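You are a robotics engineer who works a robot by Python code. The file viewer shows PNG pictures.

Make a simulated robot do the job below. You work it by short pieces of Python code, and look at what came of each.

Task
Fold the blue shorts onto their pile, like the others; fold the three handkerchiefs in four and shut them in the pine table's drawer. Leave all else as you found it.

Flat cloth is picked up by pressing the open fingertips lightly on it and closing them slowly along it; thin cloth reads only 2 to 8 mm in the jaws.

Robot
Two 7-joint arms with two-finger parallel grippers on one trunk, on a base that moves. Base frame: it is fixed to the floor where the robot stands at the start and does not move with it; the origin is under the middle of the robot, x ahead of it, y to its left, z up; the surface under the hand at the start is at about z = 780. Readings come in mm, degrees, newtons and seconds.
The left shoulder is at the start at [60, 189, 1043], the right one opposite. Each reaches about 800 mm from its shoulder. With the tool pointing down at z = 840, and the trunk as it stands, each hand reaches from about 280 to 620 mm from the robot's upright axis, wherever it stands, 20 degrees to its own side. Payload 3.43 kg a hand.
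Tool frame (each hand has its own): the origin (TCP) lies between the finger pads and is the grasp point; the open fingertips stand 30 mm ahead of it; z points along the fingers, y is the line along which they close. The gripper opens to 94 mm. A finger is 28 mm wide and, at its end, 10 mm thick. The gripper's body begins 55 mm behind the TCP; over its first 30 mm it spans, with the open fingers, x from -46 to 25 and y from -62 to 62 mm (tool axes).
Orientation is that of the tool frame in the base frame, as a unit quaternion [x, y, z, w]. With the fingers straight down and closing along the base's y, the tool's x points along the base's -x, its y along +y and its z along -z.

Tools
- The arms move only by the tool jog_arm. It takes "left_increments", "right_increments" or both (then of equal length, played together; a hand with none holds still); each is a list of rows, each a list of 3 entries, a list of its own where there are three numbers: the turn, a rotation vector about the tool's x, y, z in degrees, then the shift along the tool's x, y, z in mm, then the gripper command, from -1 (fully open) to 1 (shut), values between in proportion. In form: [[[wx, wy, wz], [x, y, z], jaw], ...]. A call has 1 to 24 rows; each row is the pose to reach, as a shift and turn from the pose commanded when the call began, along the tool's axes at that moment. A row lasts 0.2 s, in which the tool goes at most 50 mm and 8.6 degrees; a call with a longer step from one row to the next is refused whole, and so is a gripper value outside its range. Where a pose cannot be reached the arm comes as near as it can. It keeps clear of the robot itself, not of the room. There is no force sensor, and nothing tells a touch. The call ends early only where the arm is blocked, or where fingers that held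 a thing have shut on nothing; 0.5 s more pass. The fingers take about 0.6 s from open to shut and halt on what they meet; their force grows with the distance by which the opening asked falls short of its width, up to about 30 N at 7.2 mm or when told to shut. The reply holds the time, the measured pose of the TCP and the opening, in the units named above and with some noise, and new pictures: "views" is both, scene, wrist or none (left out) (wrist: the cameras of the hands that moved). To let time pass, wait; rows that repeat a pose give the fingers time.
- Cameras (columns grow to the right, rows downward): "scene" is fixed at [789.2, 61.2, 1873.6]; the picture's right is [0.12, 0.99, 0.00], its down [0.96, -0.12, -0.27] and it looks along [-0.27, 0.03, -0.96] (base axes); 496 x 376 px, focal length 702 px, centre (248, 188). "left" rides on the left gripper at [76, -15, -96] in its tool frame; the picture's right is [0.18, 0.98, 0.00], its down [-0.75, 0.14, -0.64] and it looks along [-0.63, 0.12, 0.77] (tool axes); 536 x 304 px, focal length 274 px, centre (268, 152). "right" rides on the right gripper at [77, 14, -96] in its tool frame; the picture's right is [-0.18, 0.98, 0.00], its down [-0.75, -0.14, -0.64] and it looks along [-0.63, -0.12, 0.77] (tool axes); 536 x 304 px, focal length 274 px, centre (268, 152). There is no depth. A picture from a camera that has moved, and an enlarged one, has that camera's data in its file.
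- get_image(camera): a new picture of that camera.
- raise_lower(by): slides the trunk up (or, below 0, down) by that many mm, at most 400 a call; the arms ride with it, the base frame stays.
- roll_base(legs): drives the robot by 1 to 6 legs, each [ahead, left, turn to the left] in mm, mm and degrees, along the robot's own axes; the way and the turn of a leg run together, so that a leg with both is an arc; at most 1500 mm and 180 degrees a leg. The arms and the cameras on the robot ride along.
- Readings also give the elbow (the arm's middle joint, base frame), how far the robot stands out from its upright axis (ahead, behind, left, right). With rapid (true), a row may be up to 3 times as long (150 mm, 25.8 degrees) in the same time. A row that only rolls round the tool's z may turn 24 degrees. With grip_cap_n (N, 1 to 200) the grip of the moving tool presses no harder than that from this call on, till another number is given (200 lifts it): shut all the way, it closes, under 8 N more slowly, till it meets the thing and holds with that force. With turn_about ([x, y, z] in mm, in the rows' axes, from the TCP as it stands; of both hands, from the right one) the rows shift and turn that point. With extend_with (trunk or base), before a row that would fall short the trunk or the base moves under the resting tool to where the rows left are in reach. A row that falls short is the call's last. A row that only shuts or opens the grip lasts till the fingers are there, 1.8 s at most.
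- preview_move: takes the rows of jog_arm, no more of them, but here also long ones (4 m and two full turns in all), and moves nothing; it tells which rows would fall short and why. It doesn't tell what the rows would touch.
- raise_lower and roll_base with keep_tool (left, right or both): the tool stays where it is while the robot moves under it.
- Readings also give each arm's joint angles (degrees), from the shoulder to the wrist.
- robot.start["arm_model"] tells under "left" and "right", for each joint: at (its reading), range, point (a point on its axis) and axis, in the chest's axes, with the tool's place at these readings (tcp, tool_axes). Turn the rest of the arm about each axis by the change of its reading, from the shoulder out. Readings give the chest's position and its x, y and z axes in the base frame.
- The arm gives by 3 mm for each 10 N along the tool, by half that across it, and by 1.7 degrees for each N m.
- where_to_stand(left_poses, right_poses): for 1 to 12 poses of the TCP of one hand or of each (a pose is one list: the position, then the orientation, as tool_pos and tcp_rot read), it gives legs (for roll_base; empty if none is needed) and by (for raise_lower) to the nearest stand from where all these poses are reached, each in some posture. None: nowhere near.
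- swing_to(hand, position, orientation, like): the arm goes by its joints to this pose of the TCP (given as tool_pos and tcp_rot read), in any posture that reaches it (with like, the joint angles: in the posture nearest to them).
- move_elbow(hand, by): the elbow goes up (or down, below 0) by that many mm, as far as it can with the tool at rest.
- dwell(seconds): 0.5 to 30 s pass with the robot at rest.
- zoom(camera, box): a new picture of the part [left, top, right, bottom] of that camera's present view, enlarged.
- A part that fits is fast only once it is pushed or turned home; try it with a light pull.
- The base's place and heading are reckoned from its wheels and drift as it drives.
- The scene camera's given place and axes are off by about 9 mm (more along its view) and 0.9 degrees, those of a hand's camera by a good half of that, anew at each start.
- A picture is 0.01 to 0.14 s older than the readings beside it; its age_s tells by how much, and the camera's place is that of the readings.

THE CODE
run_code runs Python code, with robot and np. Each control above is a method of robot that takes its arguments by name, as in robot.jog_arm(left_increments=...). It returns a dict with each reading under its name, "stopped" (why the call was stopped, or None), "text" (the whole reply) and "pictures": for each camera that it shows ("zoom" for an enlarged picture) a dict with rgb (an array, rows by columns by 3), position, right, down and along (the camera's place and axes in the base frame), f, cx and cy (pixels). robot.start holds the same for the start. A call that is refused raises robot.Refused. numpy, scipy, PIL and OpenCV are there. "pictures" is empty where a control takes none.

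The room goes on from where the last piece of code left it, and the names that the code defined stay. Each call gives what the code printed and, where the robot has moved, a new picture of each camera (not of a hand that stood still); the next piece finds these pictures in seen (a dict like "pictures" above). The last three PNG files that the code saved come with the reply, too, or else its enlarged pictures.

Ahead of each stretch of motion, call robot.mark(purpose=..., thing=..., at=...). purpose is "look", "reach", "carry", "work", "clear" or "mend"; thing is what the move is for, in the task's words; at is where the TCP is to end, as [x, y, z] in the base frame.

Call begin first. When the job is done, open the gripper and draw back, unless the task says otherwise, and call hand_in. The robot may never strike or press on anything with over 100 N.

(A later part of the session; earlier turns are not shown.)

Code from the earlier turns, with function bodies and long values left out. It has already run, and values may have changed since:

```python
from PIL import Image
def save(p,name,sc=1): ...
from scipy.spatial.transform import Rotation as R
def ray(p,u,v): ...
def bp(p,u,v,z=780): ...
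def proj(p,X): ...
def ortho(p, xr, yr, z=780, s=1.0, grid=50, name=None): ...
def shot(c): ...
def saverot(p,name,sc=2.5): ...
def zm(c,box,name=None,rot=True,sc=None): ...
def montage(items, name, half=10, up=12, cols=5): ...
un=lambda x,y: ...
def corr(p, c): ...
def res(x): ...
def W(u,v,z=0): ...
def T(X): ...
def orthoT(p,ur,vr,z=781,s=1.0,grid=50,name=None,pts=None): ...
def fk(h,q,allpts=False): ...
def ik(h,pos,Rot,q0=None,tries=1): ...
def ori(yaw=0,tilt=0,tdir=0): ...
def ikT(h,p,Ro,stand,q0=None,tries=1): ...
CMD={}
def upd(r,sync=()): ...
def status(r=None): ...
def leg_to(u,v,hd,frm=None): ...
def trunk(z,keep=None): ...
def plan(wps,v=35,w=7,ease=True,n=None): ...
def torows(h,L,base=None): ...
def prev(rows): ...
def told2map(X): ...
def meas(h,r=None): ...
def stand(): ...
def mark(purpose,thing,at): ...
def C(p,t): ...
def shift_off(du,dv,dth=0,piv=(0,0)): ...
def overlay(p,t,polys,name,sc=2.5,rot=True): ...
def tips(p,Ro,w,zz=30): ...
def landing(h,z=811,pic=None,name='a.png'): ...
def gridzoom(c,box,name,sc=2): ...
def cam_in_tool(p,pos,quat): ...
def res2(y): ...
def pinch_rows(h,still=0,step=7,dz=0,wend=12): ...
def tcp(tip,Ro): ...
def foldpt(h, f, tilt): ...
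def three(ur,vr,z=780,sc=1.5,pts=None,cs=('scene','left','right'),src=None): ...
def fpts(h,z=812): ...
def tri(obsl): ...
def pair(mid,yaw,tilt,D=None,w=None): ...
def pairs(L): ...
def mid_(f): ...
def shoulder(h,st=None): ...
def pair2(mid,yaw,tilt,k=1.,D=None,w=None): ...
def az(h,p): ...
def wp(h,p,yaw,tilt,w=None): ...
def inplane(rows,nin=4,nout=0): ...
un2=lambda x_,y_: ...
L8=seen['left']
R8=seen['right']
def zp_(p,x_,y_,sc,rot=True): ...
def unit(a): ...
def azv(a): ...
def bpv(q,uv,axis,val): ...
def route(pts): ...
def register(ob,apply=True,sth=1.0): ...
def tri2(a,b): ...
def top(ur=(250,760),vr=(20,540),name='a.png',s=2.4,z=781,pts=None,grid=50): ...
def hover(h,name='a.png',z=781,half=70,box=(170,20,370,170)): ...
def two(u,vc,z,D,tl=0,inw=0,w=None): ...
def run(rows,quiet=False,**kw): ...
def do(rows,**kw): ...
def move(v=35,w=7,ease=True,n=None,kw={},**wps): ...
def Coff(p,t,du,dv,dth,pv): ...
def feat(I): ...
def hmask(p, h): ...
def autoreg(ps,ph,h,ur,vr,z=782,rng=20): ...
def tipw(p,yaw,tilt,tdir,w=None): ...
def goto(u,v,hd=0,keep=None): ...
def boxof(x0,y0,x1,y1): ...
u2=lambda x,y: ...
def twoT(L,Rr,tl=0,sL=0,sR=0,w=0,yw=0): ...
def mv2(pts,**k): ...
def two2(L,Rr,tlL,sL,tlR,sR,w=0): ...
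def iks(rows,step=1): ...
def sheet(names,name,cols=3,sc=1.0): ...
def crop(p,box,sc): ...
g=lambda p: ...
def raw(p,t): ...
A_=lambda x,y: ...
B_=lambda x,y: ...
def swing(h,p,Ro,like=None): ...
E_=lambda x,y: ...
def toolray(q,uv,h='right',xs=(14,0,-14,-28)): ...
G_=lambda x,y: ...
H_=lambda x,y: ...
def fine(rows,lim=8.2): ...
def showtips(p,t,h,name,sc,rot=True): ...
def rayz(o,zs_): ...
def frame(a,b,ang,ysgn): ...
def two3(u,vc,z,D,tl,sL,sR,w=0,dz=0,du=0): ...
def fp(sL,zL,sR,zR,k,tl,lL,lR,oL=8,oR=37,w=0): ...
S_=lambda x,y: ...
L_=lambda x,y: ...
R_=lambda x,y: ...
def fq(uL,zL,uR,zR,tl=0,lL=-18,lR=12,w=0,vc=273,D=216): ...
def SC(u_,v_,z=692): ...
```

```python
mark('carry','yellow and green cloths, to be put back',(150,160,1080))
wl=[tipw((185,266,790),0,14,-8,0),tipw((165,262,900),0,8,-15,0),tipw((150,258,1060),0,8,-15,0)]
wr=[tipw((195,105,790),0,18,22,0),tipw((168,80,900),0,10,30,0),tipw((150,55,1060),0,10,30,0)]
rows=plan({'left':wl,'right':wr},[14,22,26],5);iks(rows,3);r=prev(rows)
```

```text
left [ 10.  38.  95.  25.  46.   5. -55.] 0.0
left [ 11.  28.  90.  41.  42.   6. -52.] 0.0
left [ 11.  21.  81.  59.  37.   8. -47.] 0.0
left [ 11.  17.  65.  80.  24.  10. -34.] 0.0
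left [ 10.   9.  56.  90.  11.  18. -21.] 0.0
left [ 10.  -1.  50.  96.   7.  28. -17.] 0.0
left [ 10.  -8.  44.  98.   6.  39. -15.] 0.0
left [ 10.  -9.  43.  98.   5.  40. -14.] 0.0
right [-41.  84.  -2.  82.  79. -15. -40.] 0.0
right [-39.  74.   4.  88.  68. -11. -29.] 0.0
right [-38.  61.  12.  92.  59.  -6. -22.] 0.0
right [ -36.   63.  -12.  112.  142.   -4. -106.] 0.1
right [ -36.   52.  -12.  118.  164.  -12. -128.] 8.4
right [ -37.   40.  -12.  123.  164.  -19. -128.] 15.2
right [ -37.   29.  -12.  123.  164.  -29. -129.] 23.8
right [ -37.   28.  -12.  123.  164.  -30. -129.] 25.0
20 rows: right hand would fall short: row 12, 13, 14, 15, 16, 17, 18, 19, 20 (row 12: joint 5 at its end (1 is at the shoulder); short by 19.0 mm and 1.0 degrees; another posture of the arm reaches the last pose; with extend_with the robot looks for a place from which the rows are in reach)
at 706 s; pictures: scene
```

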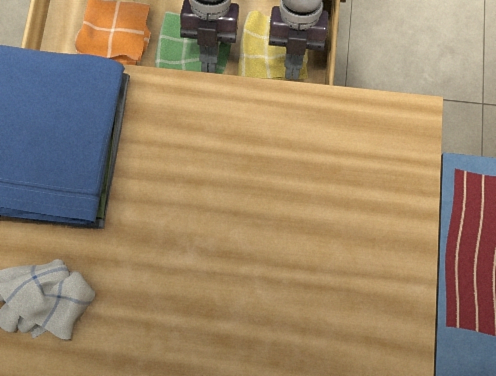

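```python
wr=[tipw((195,105,785),0,24,36,0),tipw((168,80,900),0,10,36,0),tipw((150,55,1060),0,10,35,0)]
rows=plan({'left':wl,'right':wr},[13,22,26],4)
rows['right']=inplane({'right':rows['right']},nin=7)['right'];rows=fine(rows);iks({'right':rows['right']},2);do(rows)
pL=shot('left');saverot(pL,'a.png',2);pR=shot('right');saverot(pR,'b.png',2)
```

```text
right [-40.  82.   2.  81.  71. -13. -33.] 0.0
right [-37.  65.  29.  71.  44.  -8.  -8.] 0.0
right [-36.  48.  56.  55.  34.  -3.   1.] 0.0
right [-35.  36.  70.  50.  34.  -0.   2.] 0.0
right [-35.  32.  59.  65.  -0.   5.  36.] 0.0
right [-35.  25.  57.  69.  -0.  14.  35.] 0.0
right [-34.  19.  54.  73.  -0.  24.  35.] 0.0
right [-34.  11.  52.  78.  -0.  29.  34.] 0.0
right [-34.   4.  50.  81.  -0.  35.  34.] 0.0
right [-33.  -1.  47.  83.  -0.  41.  33.] 0.0
right [-33.  -2.  46.  83.  -0.  42.  33.] 0.0
20 rows: every row is in reach
t 710.8 stand [-251.4   21.     0.2 1180.3]
left [ 146.2  259.3 1089.1] err [ 0.3  0.2 -0.6] rot err 0.3 w 1.9 q [ 10.3  -6.5  38.9 101.1   5.1  39.1 -14.1]
right [ 146.1   52.  1090.3] err [ 0.4 -0.   0.8] rot err 0.2 w 2.2 q [-33.    6.6  30.3  94.2   0.1  38.9  33.1]
at 712 s; pictures: scene, right, left, a.png, b.png
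```

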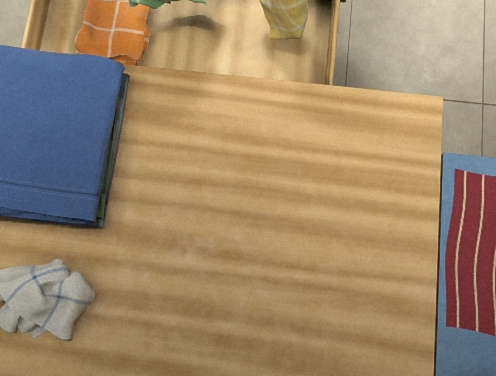

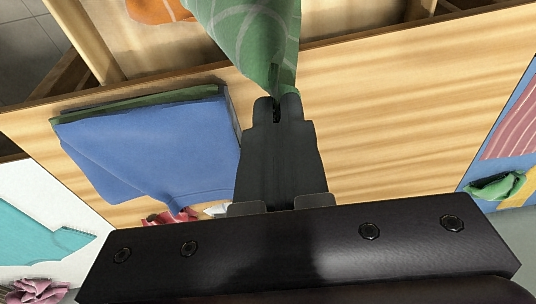

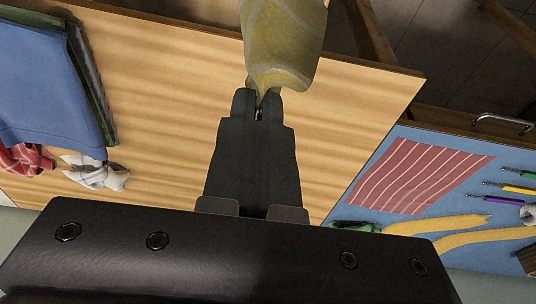

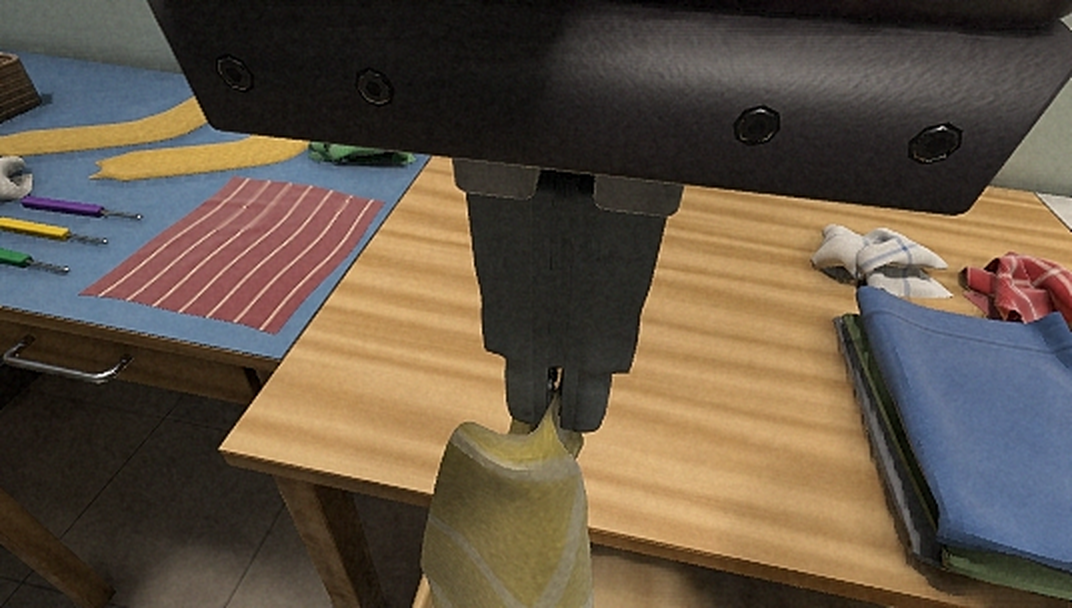

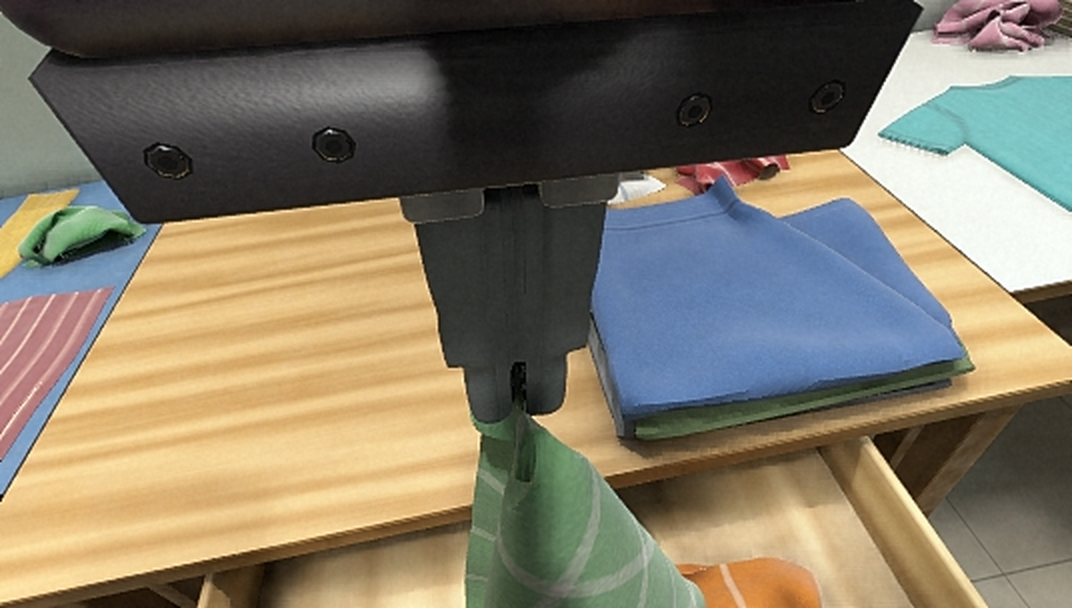

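```python
trunk(1290)
mark('carry','yellow and green cloths, to be put back',(780,-580,1200))
route([(-200,-700,0),(330,-705,0)])
pL=shot('left');saverot(pL,'a.png',2.5);pR=shot('right');saverot(pR,'b.png',2.5)
```

```text
t 716.4 stand [-251.4   21.     0.2 1289.6]
left [ 146.3  258.8 1197.9] err [0. 0. 0.] rot err 0.0 w 1.9 q [ 10.1  -6.4  38.7 101.4   5.1  38.8 -14. ]
right [ 146.5   53.  1199.4] err [0. 0. 0.] rot err 0.0 w 2.2 q [-33.1   6.8  30.1  94.2   0.1  38.9  33.2]
t 723.7 stand [ 350.7 -702.5   -0.1 1289.8]
left [ 753.9 -465.1 1198.1] err [0. 0. 0.] rot err 0.0 w 1.9 q [ 10.3  -6.   38.5 101.1   5.2  39.4 -14.2]
right [ 750.7 -671.9 1199.2] err [0. 0. 0.] rot err 0.0 w 2.2 q [-33.1   6.7  30.1  94.3   0.1  38.8  33.2]
at 725 s; pictures: scene, right, left, a.png, b.png
```

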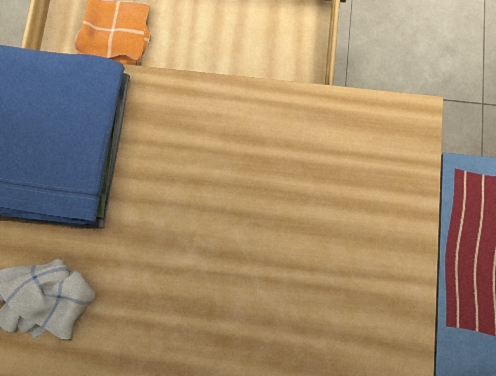

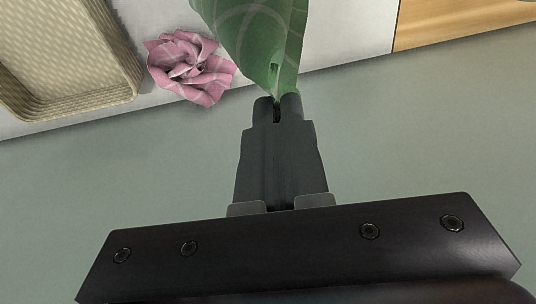

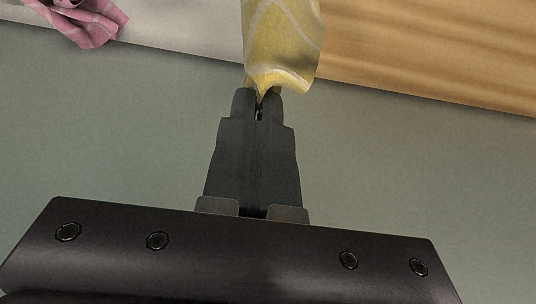

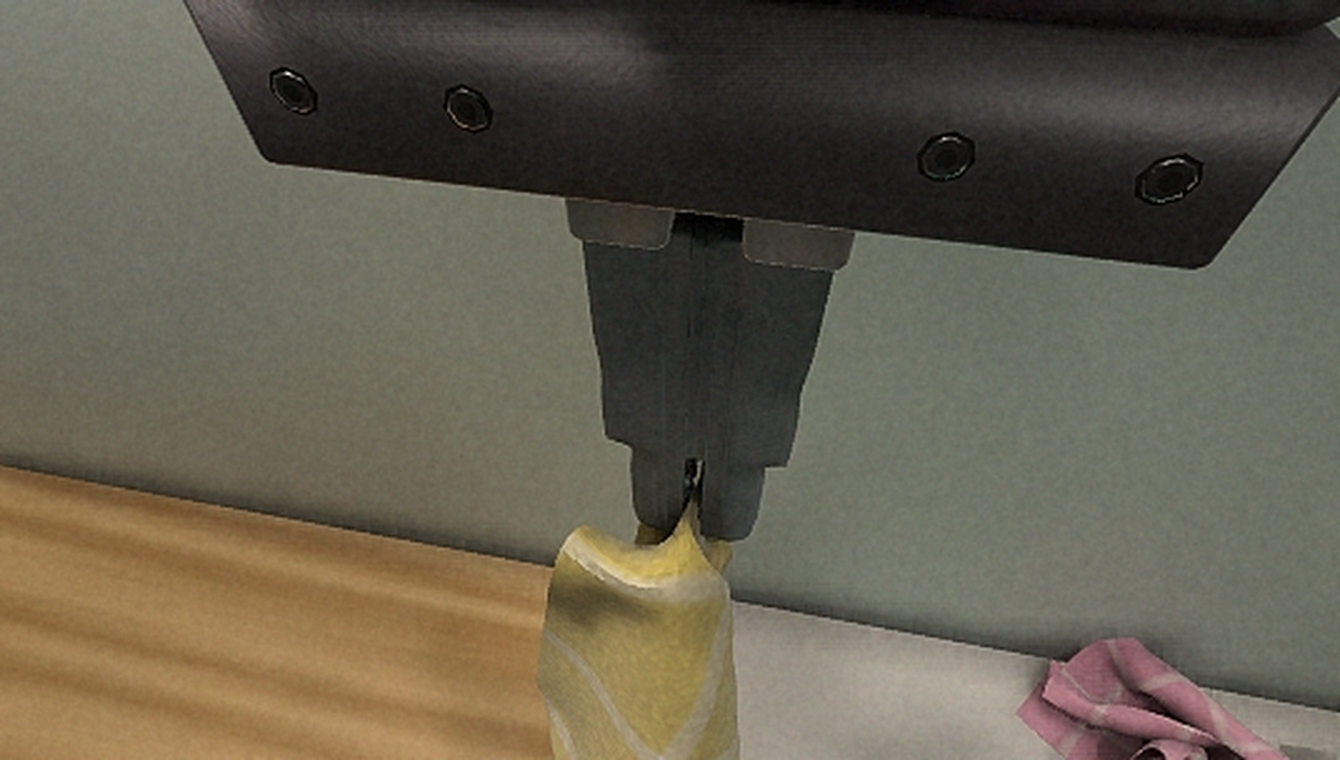

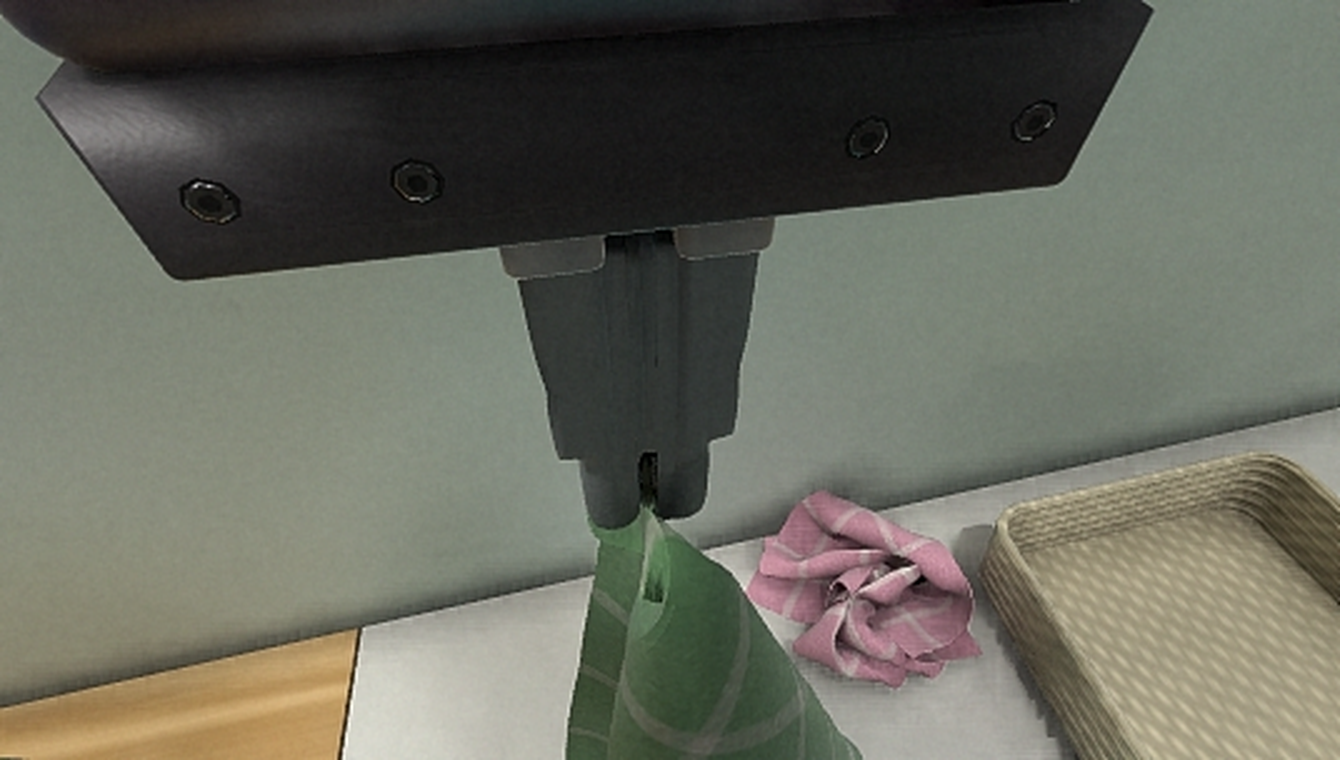

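```python
qr=C(pR,'right');ql=C(pL,'left')
c_=T(bp(qr,*un(360,628),779));w1=T(bp(qr,*un(2,707),779));w2=T(bp(qr,*un(1338,410),779));print(c_,w1,w2,np.degrees(np.arctan2(w1[0]-w2[0],w1[1]-w2[1])))
w3=T(bp(ql,*un(2,466),779));w4=T(bp(ql,*un(1338,708),779));print(w3,w4,np.degrees(np.arctan2(w3[0]-w4[0],w3[1]-w4[1])))
print('pink corners now',T(bp(qr,*un(748,592),783)),T(bp(qr,*un(980,655),783)),T(bp(ql,*un(1017,712),783)))
# the old picture, registered on the same corner and wall
q8=C(L8,'left');a=T(bp(q8,*un(590,341),779));b=T(bp(q8,*un(2,265),779));c=T(bp(q8,*un(945,386),779));th=np.arctan2(b[0]-c[0],b[1]-c[1]);print(a,b,c,np.degrees(th))
Rz=R.from_euler('z',th).as_matrix()
def old(x,y,z=783,q=q8): return Rz@(T(bp(q,*un(x,y),z))-a)+[957,-408,779]
print('yellow',[np.round(old(*p)[:2]).tolist() for p in[(582,532,782),(566,410,785),(617,372,800),(690,400,810),(793,435,795),(795,472,785),(720,508,785),(640,530,783)]],'centre',old(675,455,800))
print('green',[np.round(old(*p)[:2]).tolist() for p in[(978,668,782),(855,585,783),(840,510,790),(848,410,790),(925,403,800),(1060,512,790),(1035,600,783)]],'centre',old(935,515,795))
print('pink left corner',old(1060,515,783),'collar',old(895,648,782),old(1060,680,782))
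```

```text
[ 975.5 -404.9  779. ] [ 975.3 -114.7  779. ] [  978.3 -1276.4   779. ] -0.14604356781645234
[962.1 158.2 779. ] [ 976.7 -967.4  779. ] -0.7433895238547577
pink corners now [ 929.  -723.7  783. ] [ 842.3 -871.7  783. ] [ 920.5 -715.1  783. ]
[ 961.2 -473.7  779. ] [986.6  67.1 779. ] [ 948.9 -754.9  779. ] 2.627056455991841
yellow [[786.0, -445.0], [880.0, -410.0], [910.0, -442.0], [884.0, -500.0], [878.0, -574.0], [854.0, -578.0], [817.0, -531.0], [794.0, -482.0]] centre [ 843.6 -496.4  800. ]
green [[742.0, -687.0], [779.0, -619.0], [826.0, -608.0], [911.0, -613.0], [919.0, -666.0], [849.0, -749.0], [788.0, -726.0]] centre [ 829.9 -666.8  795. ]
pink left corner [ 851.8 -752.4  783. ] collar [ 745.1 -641.2  782. ] [ 742.7 -731.7  782. ]
at 725 s; pictures: none, as the robot has not moved
```

```python
shift_off(-16,-3,-0.4,(957,-500))
wl=[tipw((850,-490,1150),0,12,0,0),tipw((868,-497,1085),0,12,0,0),tipw((870,-500,990),0,10,0,0),tipw((852,-492,900),0,6,0,0),tipw((825,-475,845),0,3,0,0)]
wr=[tipw((845,-675,1150),0,14,25,0),tipw((865,-675,1085),0,14,25,0),tipw((865,-675,990),0,10,25,0),tipw((842,-678,900),0,6,25,0),tipw((808,-681,845),0,3,25,0)]
rows=plan({'left':wl,'right':wr},[24,18,20,20,16],5);iks(rows,6)
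mark('carry','yellow and green cloths, to be put back',(815,-580,875));do(rows)
pL=shot('left');saverot(pL,'a.png',2.5);pR=shot('right');saverot(pR,'b.png',2.5)
```

```text
left [  9.  -3.  38.  98.   5.  40. -13.] 0.0
left [ 3. 17. 35. 80.  1. 36. -3.] 0.0
left [ 2. 32. 40. 73.  1. 25. -3.] 0.0
left [ 3. 50. 41. 63.  1. 21. -4.] 0.0
left [ 6. 58. 41. 59.  1. 19. -6.] 0.0
right [-32.   9.  29.  92.   0.  39.  32.] 0.0
right [-25.  28.  26.  74.   0.  38.  25.] 0.0
right [-25.  43.  29.  67.   0.  31.  24.] 0.0
right [-26.  59.  29.  58.  -0.  27.  25.] 0.0
right [-27.  66.  31.  56.  -0.  24.  27.] 0.0
24 rows: every row is in reach
t 731.1 stand [ 333.2 -701.3   -0.5 1289.8]
left [ 823.1 -475.   875.3] err [-0.3  0.   0.3] rot err 0.3 w 1.9 q [ 5.7 56.8 41.  60.9  0.2 18.  -5.3]
right [ 806.8 -681.4  875.4] err [0.3 0.2 0.4] rot err 0.2 w 2.2 q [-27.4  64.8  31.   57.2  -0.1  23.6  26.7]
at 731 s; pictures: scene, right, left, a.png, b.png
```

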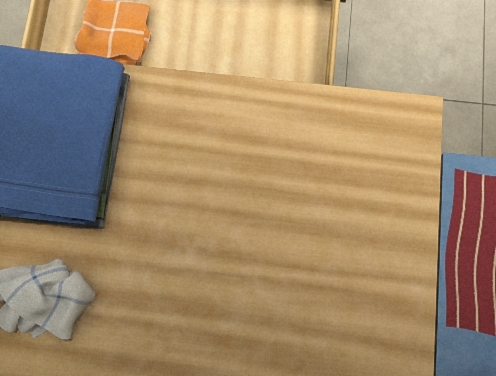

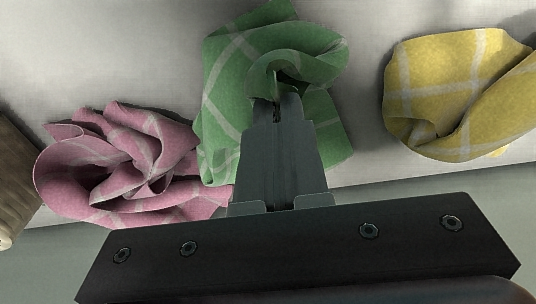

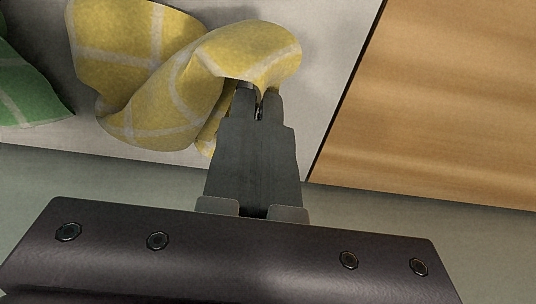

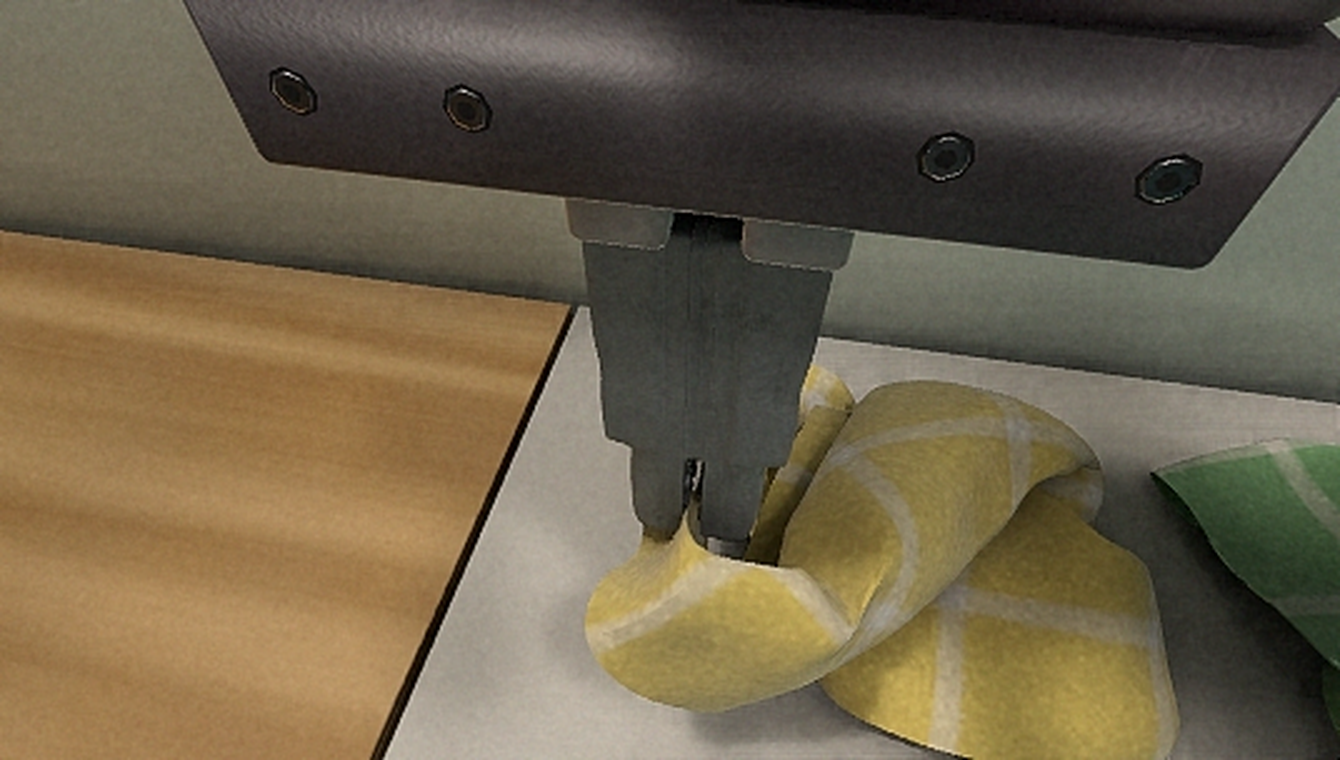

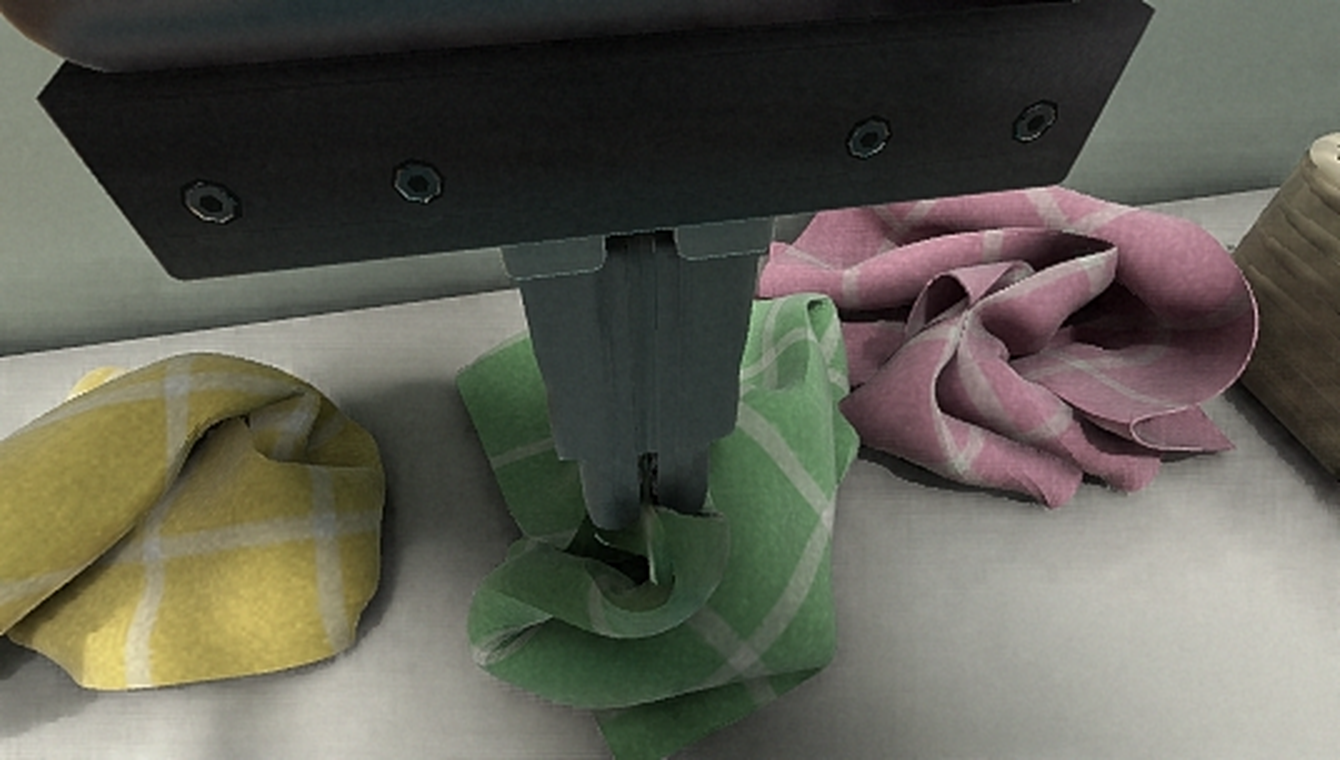

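```python
qr=C(pR,'right');ql=C(pL,'left')
print('corner',T(bp(ql,*un(575,305),779)))
print('yellow',[np.round(T(bp(ql,*un(x,y),z))[:2]).tolist() for x,y,z in[(812,365,790),(920,380,825),(1100,470,800),(1150,570,800),(1175,750,790),(950,755,790),(825,685,790),(590,620,830)]])
print('yellow R',[np.round(T(bp(qr,*un(x,y),z))[:2]).tolist() for x,y,z in[(200,355,825),(383,480,800),(350,650,790),(90,688,790)]])
print('cross',tri([(ql,un(955,598)),(qr,un(155,548))]),tri([(ql,un(1015,425)),(qr,un(175,385))]))
print('green',[np.round(T(bp(qr,*un(x,y),z))[:2]).tolist() for x,y,z in[(457,378,785),(830,295,790),(858,440,795),(830,668,795),(610,755,785),(470,620,820),(520,540,790)]])
```

```text
corner [ 951.7 -404.4  779. ]
yellow [[923.0, -503.0], [886.0, -530.0], [884.0, -589.0], [851.0, -594.0], [809.0, -593.0], [798.0, -540.0], [809.0, -511.0], [797.0, -457.0]]
yellow R [[889.0, -556.0], [850.0, -606.0], [804.0, -598.0], [806.0, -532.0]]
cross (array([ 837.4, -543.3,  798. ]), [array([-0.6,  4. ]), array([ 0.2, -3.8])]) (array([ 874.1, -553.8,  826.5]), [array([-0.4,  1.9]), array([-0.3, -1.8])])
green [[903.0, -622.0], [913.0, -768.0], [841.0, -752.0], [775.0, -721.0], [768.0, -664.0], [792.0, -638.0], [828.0, -644.0]]
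at 731 s; pictures: none, as the robot has not moved
```

```python
wl=[tipw((825,-430,845),0,3,0,0),tipw((822,-375,830),0,3,0,0)]
wr=[tipw((785,-672,830),0,3,25,0),tipw((762,-668,803),0,3,25,0)]
mark('carry','yellow and green cloths, to be put back',(800,-540,850))
move(v=14,left=wl,right=wr)
pL=shot('left');saverot(pL,'a.png',2.5);pR=shot('right');saverot(pR,'b.png',2.5)
```

```text
9 rows: every row is in reach
t 733.3 stand [ 333.2 -701.3   -0.5 1289.6]
left [ 819.9 -374.4  859.8] err [-0.5  0.6 -0.2] rot err 0.2 w 1.9 q [ 19.1  63.   37.5  55.3   2.4  21.1 -20.7]
right [ 760.5 -669.2  833.7] err [-0.1 -0.5  0.7] rot err 0.3 w 2.2 q [-31.7  67.4  34.9  58.3  -0.9  16.   31.7]
at 734 s; pictures: scene, right, left, a.png, b.png
```

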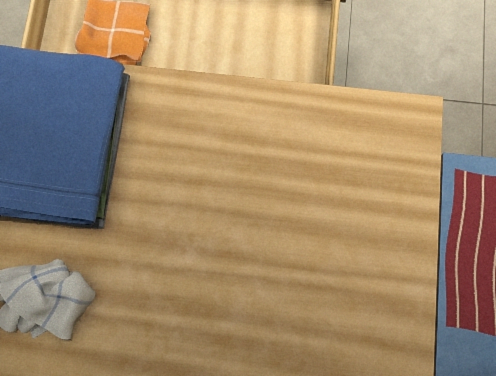

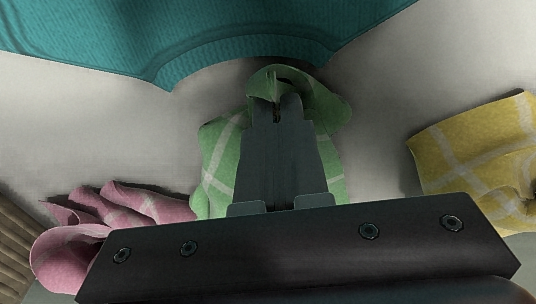

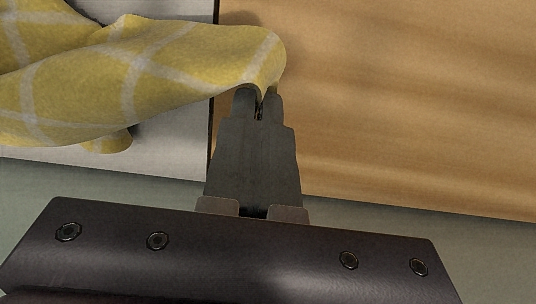

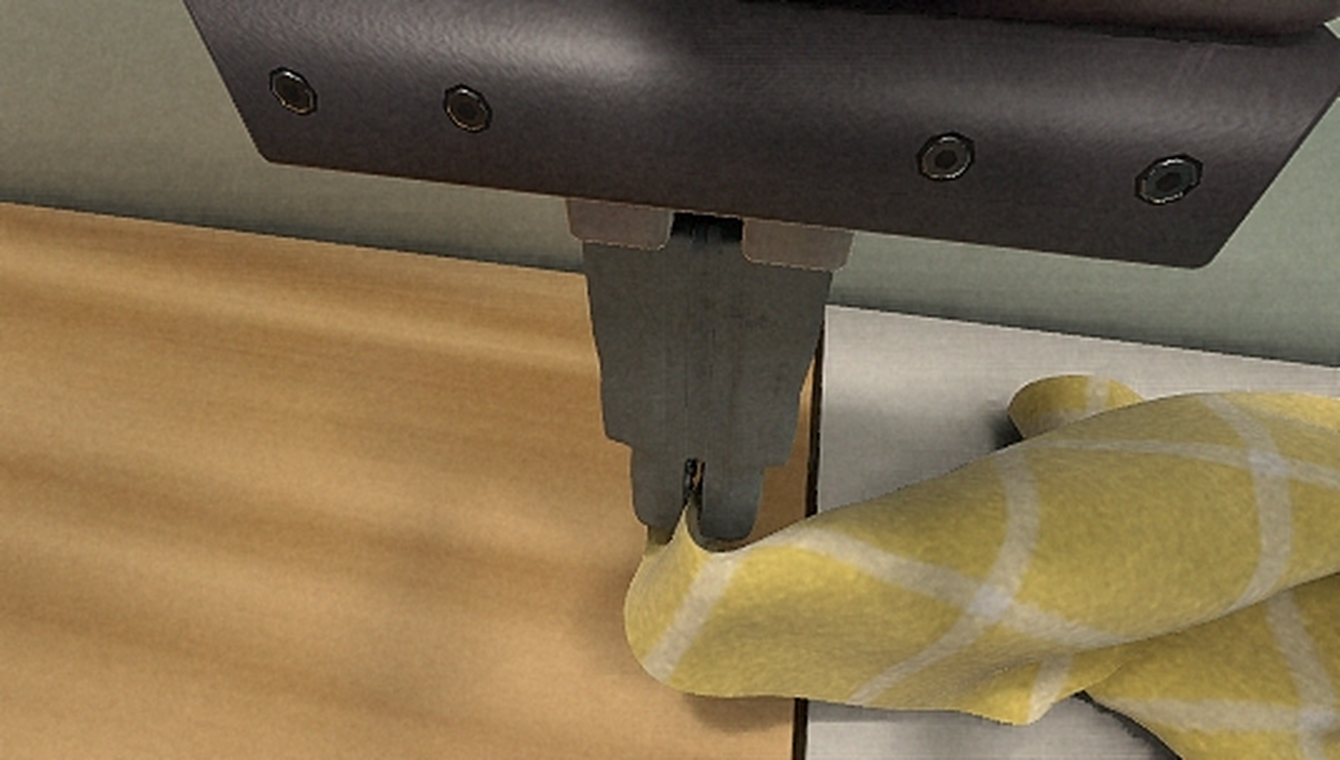

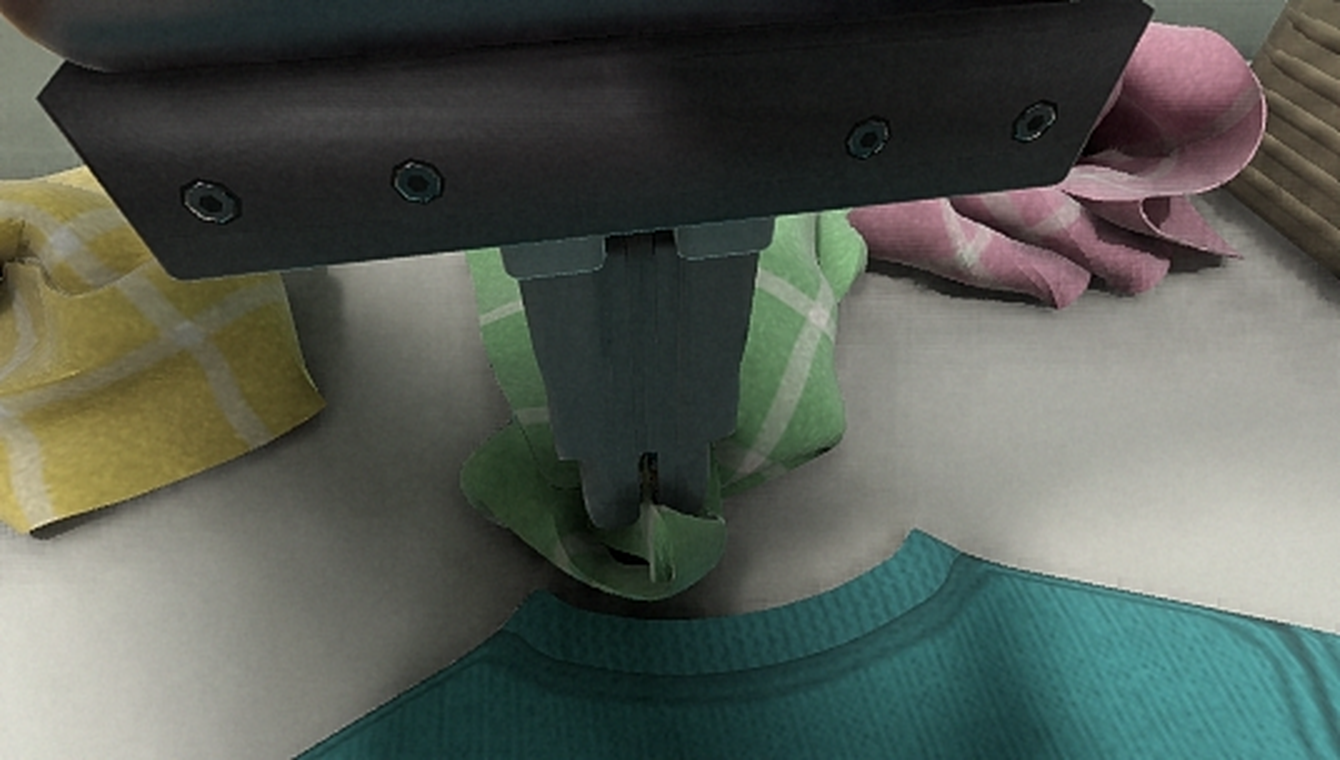

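```python
qr=C(pR,'right');ql=C(pL,'left')
print('yellow',[np.round(T(bp(ql,*un(x,y),z))[:2]).tolist() for x,y,z in[(1010,410,790),(1260,395,825),(1085,693,790),(1025,720,805),(1310,722,798)]])
print('yellow R',[np.round(T(bp(qr,*un(x,y),z))[:2]).tolist() for x,y,z in[(325,405,785),(280,275,795),(30,532,785),(185,335,795)]])
```

```text
yellow [[896.0, -464.0], [879.0, -509.0], [809.0, -467.0], [794.0, -446.0], [808.0, -508.0]]
yellow R [[813.0, -585.0], [862.0, -568.0], [786.0, -520.0], [839.0, -546.0]]
at 734 s; pictures: none, as the robot has not moved
```

```python
mark('clear','yellow and green cloths, to be put back',(760,-560,960))
move(v=14,left=[tipw((797,-425,802),0,3,0,0)],right=[tipw((764,-668,799),0,3,25,0)])
run({'left':[(CMD['left'][0],CMD['left'][1],24)],'right':[(CMD['right'][0],CMD['right'][1],24)]},quiet=True)
move(v=[14,28],left=[tipw((797,-425,850),0,3,0,28),tipw((690,-420,1000),0,0,0,40)],right=[tipw((764,-668,848),0,3,25,28),tipw((690,-730,1000),0,0,0,40)])
pL=shot('left');saverot(pL,'a.png',2.5);pR=shot('right');saverot(pR,'b.png',2.5)
```

```text
6 rows: every row is in reach
t 736.5 stand [ 333.2 -701.3   -0.5 1289.6]
left [ 794.9 -424.8  832.3] err [-0.6  0.2  0.3] rot err 0.2 w 1.9 q [ 13.4  62.8  42.1  58.5   2.5  13.4 -15.1]
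right [ 762.8 -668.7  829.9] err [ 0.2 -0.1  0.9] rot err 0.3 w 2.2 q [-31.6  68.7  34.3  57.2  -0.9  16.5  31.6]
12 rows: every row is in reach
t 740.8 stand [ 333.2 -701.3   -0.5 1289.8]
left [ 688.6 -419.7 1030.5] err [-1.4  0.3  0.5] rot err 0.2 w 41.1 q [ 18.3  13.6  49.4 100.1   0.3  16.8 -17.9]
right [ 689.2 -730.6 1030.1] err [-0.8 -0.6  0.1] rot err 0.2 w 41.1 q [-28.8  20.8  42.3  97.4   0.   19.3  28.2]
at 741 s; pictures: scene, right, left, a.png, b.png
```

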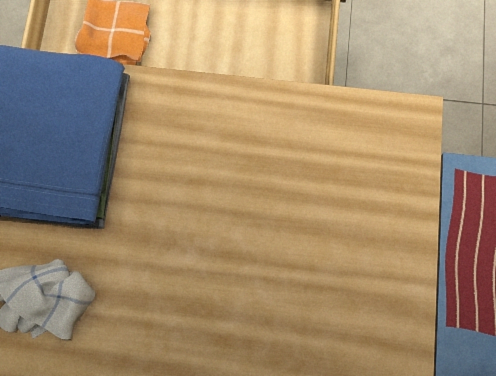

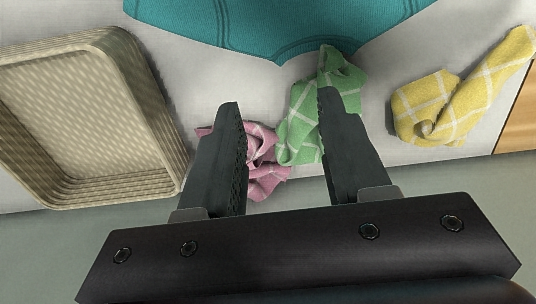

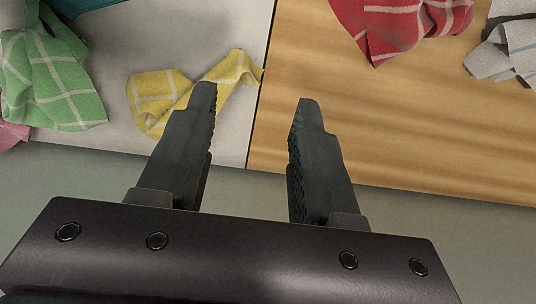

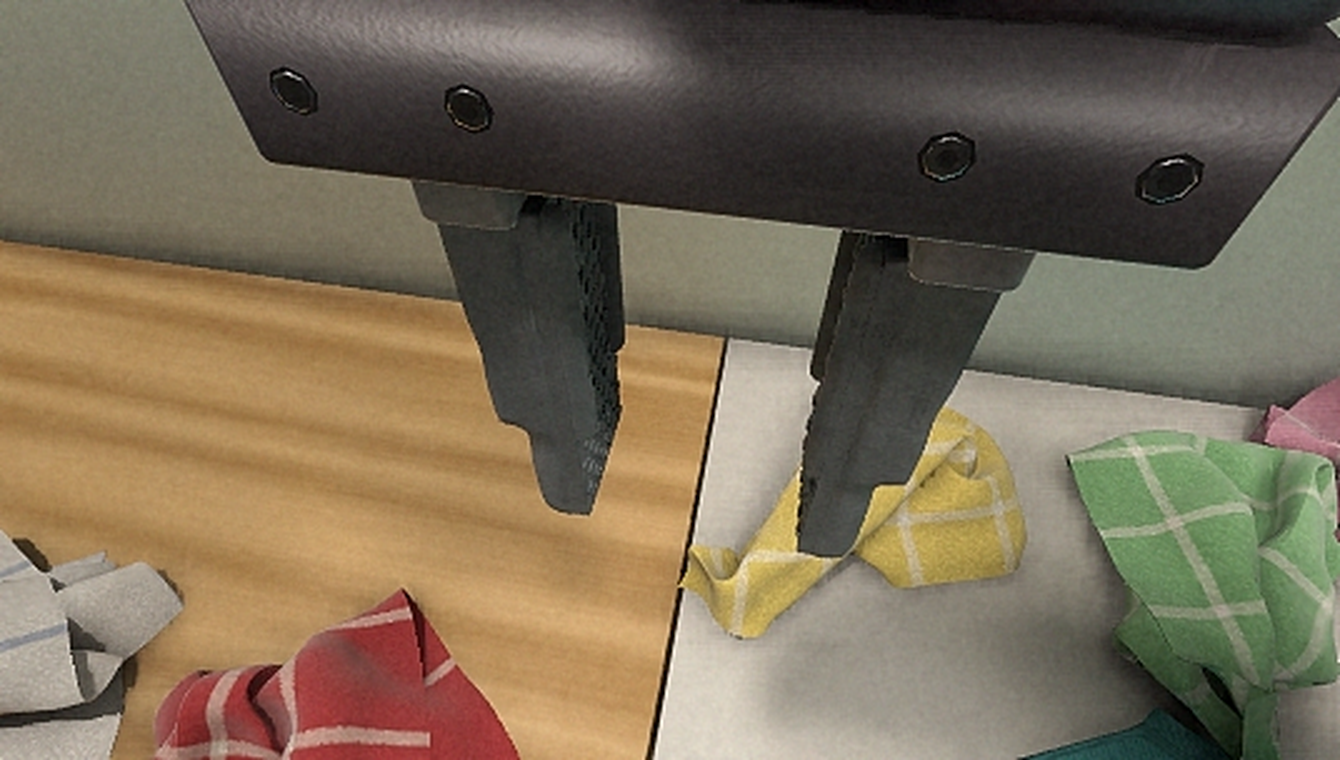

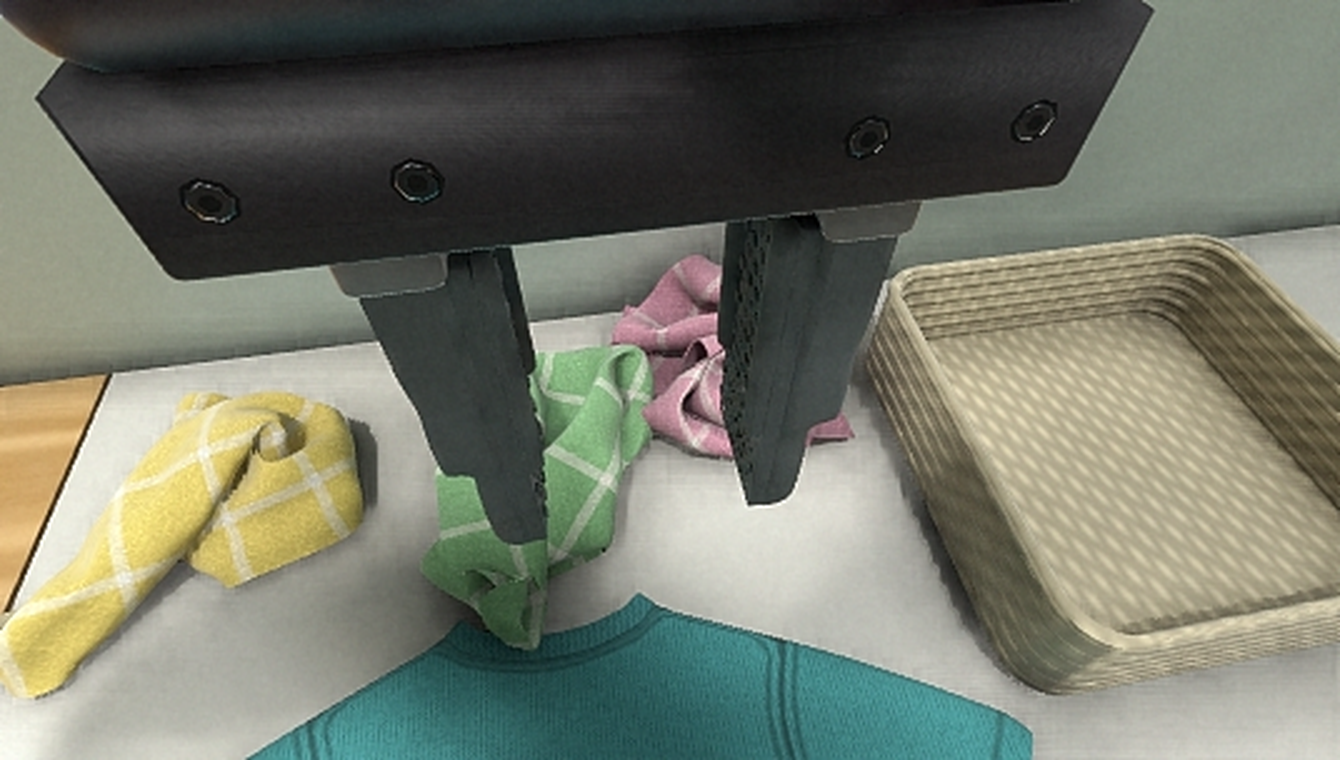

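```python
qr=C(pR,'right');ql=C(pL,'left')
I1=orthoT(qr,(700,960),(-800,-380),z=795,s=1.5);I2=orthoT(ql,(700,960),(-800,-380),z=795,s=1.5)
def regold(p,t,a_,th_):
    q=dict(C(p,t));Rz=R.from_euler('z',th_).as_matrix()
    q['position']=W(*(Rz@(T(q['position'])-a_)+[957,-408,779]))
    for k in('right','down','along'):q[k]=W(*(Rz@T(q[k])))
    return q
q8=C(L8,'left');a=T(bp(q8,*un(590,341),779));b=T(bp(q8,*un(2,265),779));c=T(bp(q8,*un(945,386),779));th=np.arctan2(b[0]-c[0],b[1]-c[1])
I3=orthoT(regold(L8,'left',a,th),(700,960),(-800,-380),z=795,s=1.5);I4=orthoT(regold(R8,'right',a,th),(700,960),(-800,-380),z=795,s=1.5)
I=Image.new('RGB',(1260,780));I.paste(I1,(0,0));I.paste(I2,(630,0));I.paste(I4,(0,390));I.paste(I3,(630,390));I.save('a.png')
```

```text
at 741 s; pictures: a.png
```

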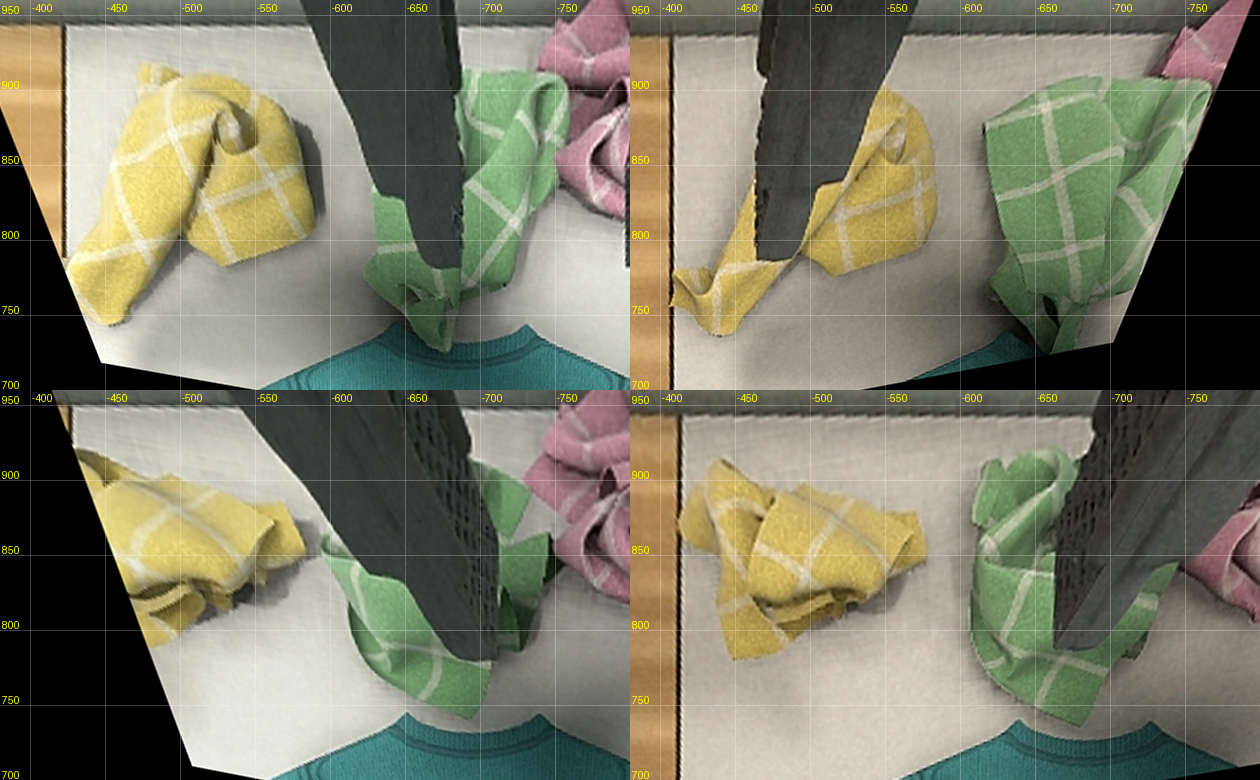

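```python
mark('reach','red handkerchief',(640,-300,860))
move(v=30,left=[tipw((575,-335,950),20,0,0,60)])
pL=shot('left');saverot(pL,'a.png',2.5);rA=C(pL,'left')
```

```text
7 rows: every row is in reach
t 742.8 stand [ 333.2 -701.3   -0.5 1286.3]
left [ 573.8 -335.3  980.4] err [-1.2 -0.3  0.4] rot err 0.2 w 58.8 q [ 45.5  12.6  60.8 102.6   1.    4.  -25.9]
right [ 689.6 -730.5 1030.2] err [-0.4 -0.5  0.2] rot err 0.2 w 41.1 q [-28.8  22.1  39.   99.7   0.   19.   28.1]
at 743 s; pictures: scene, left, a.png
```

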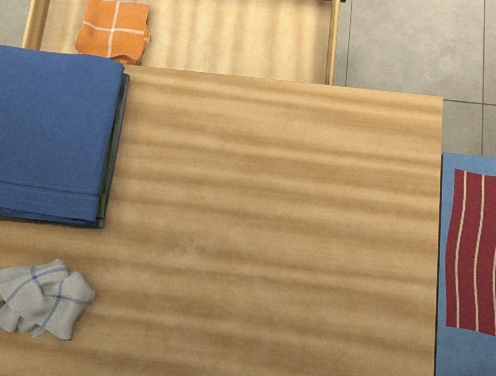

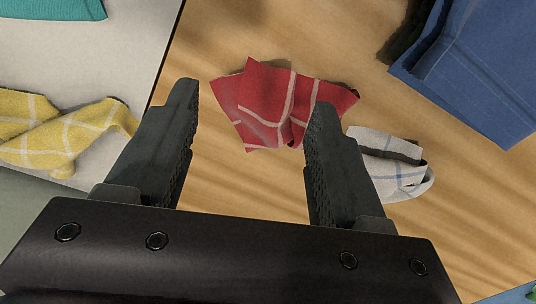

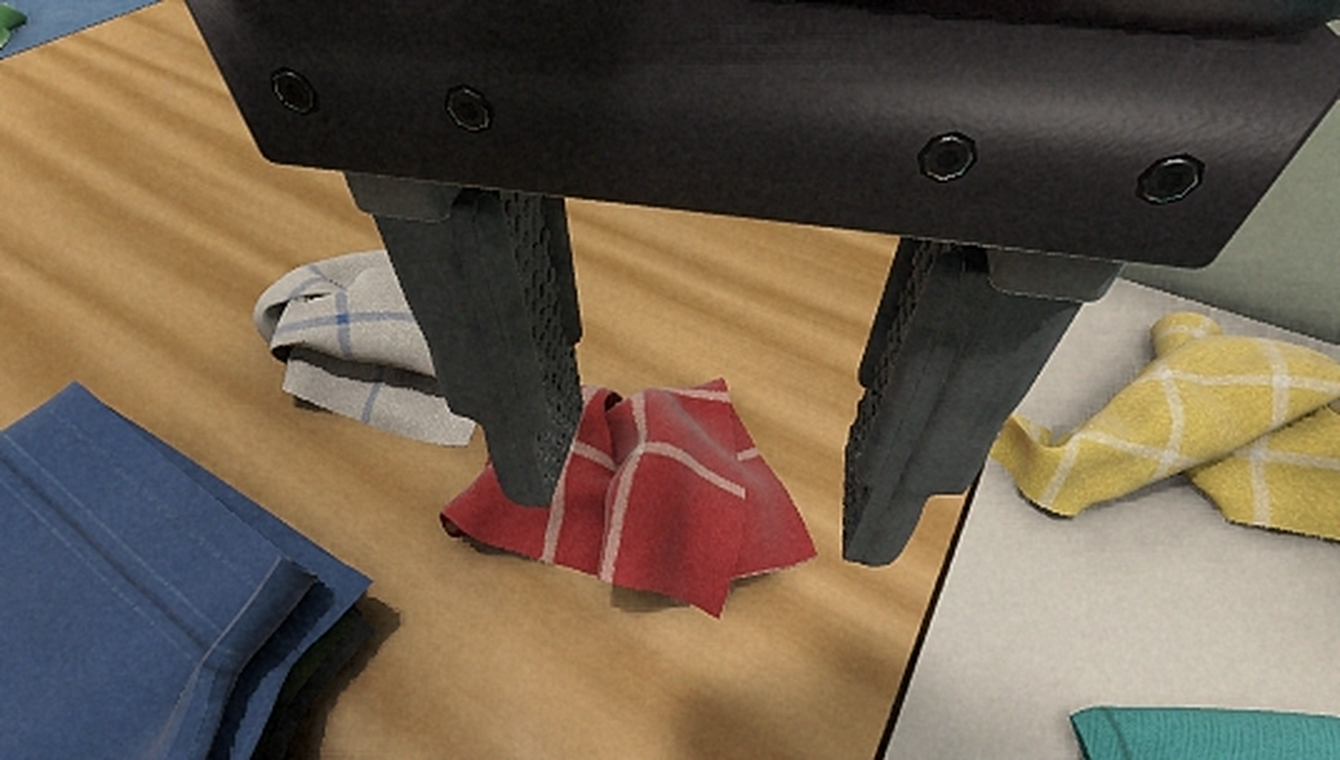

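```python
zA=zm('left',boxof(420,360,850,640),'a.png',sc=2.4)
Image.open('a.png').point(lambda x:min(255,int(255*(x/255)**0.75*1.05))).save('a.png')
orthoT(C(zA,'left'),(570,760),(-400,-170),z=783,s=4.5,name='b.png',grid=10)
pR=shot('right');saverot(pR,'c.png',2)
```

```text
at 743 s; pictures: a.png, b.png, c.png
```

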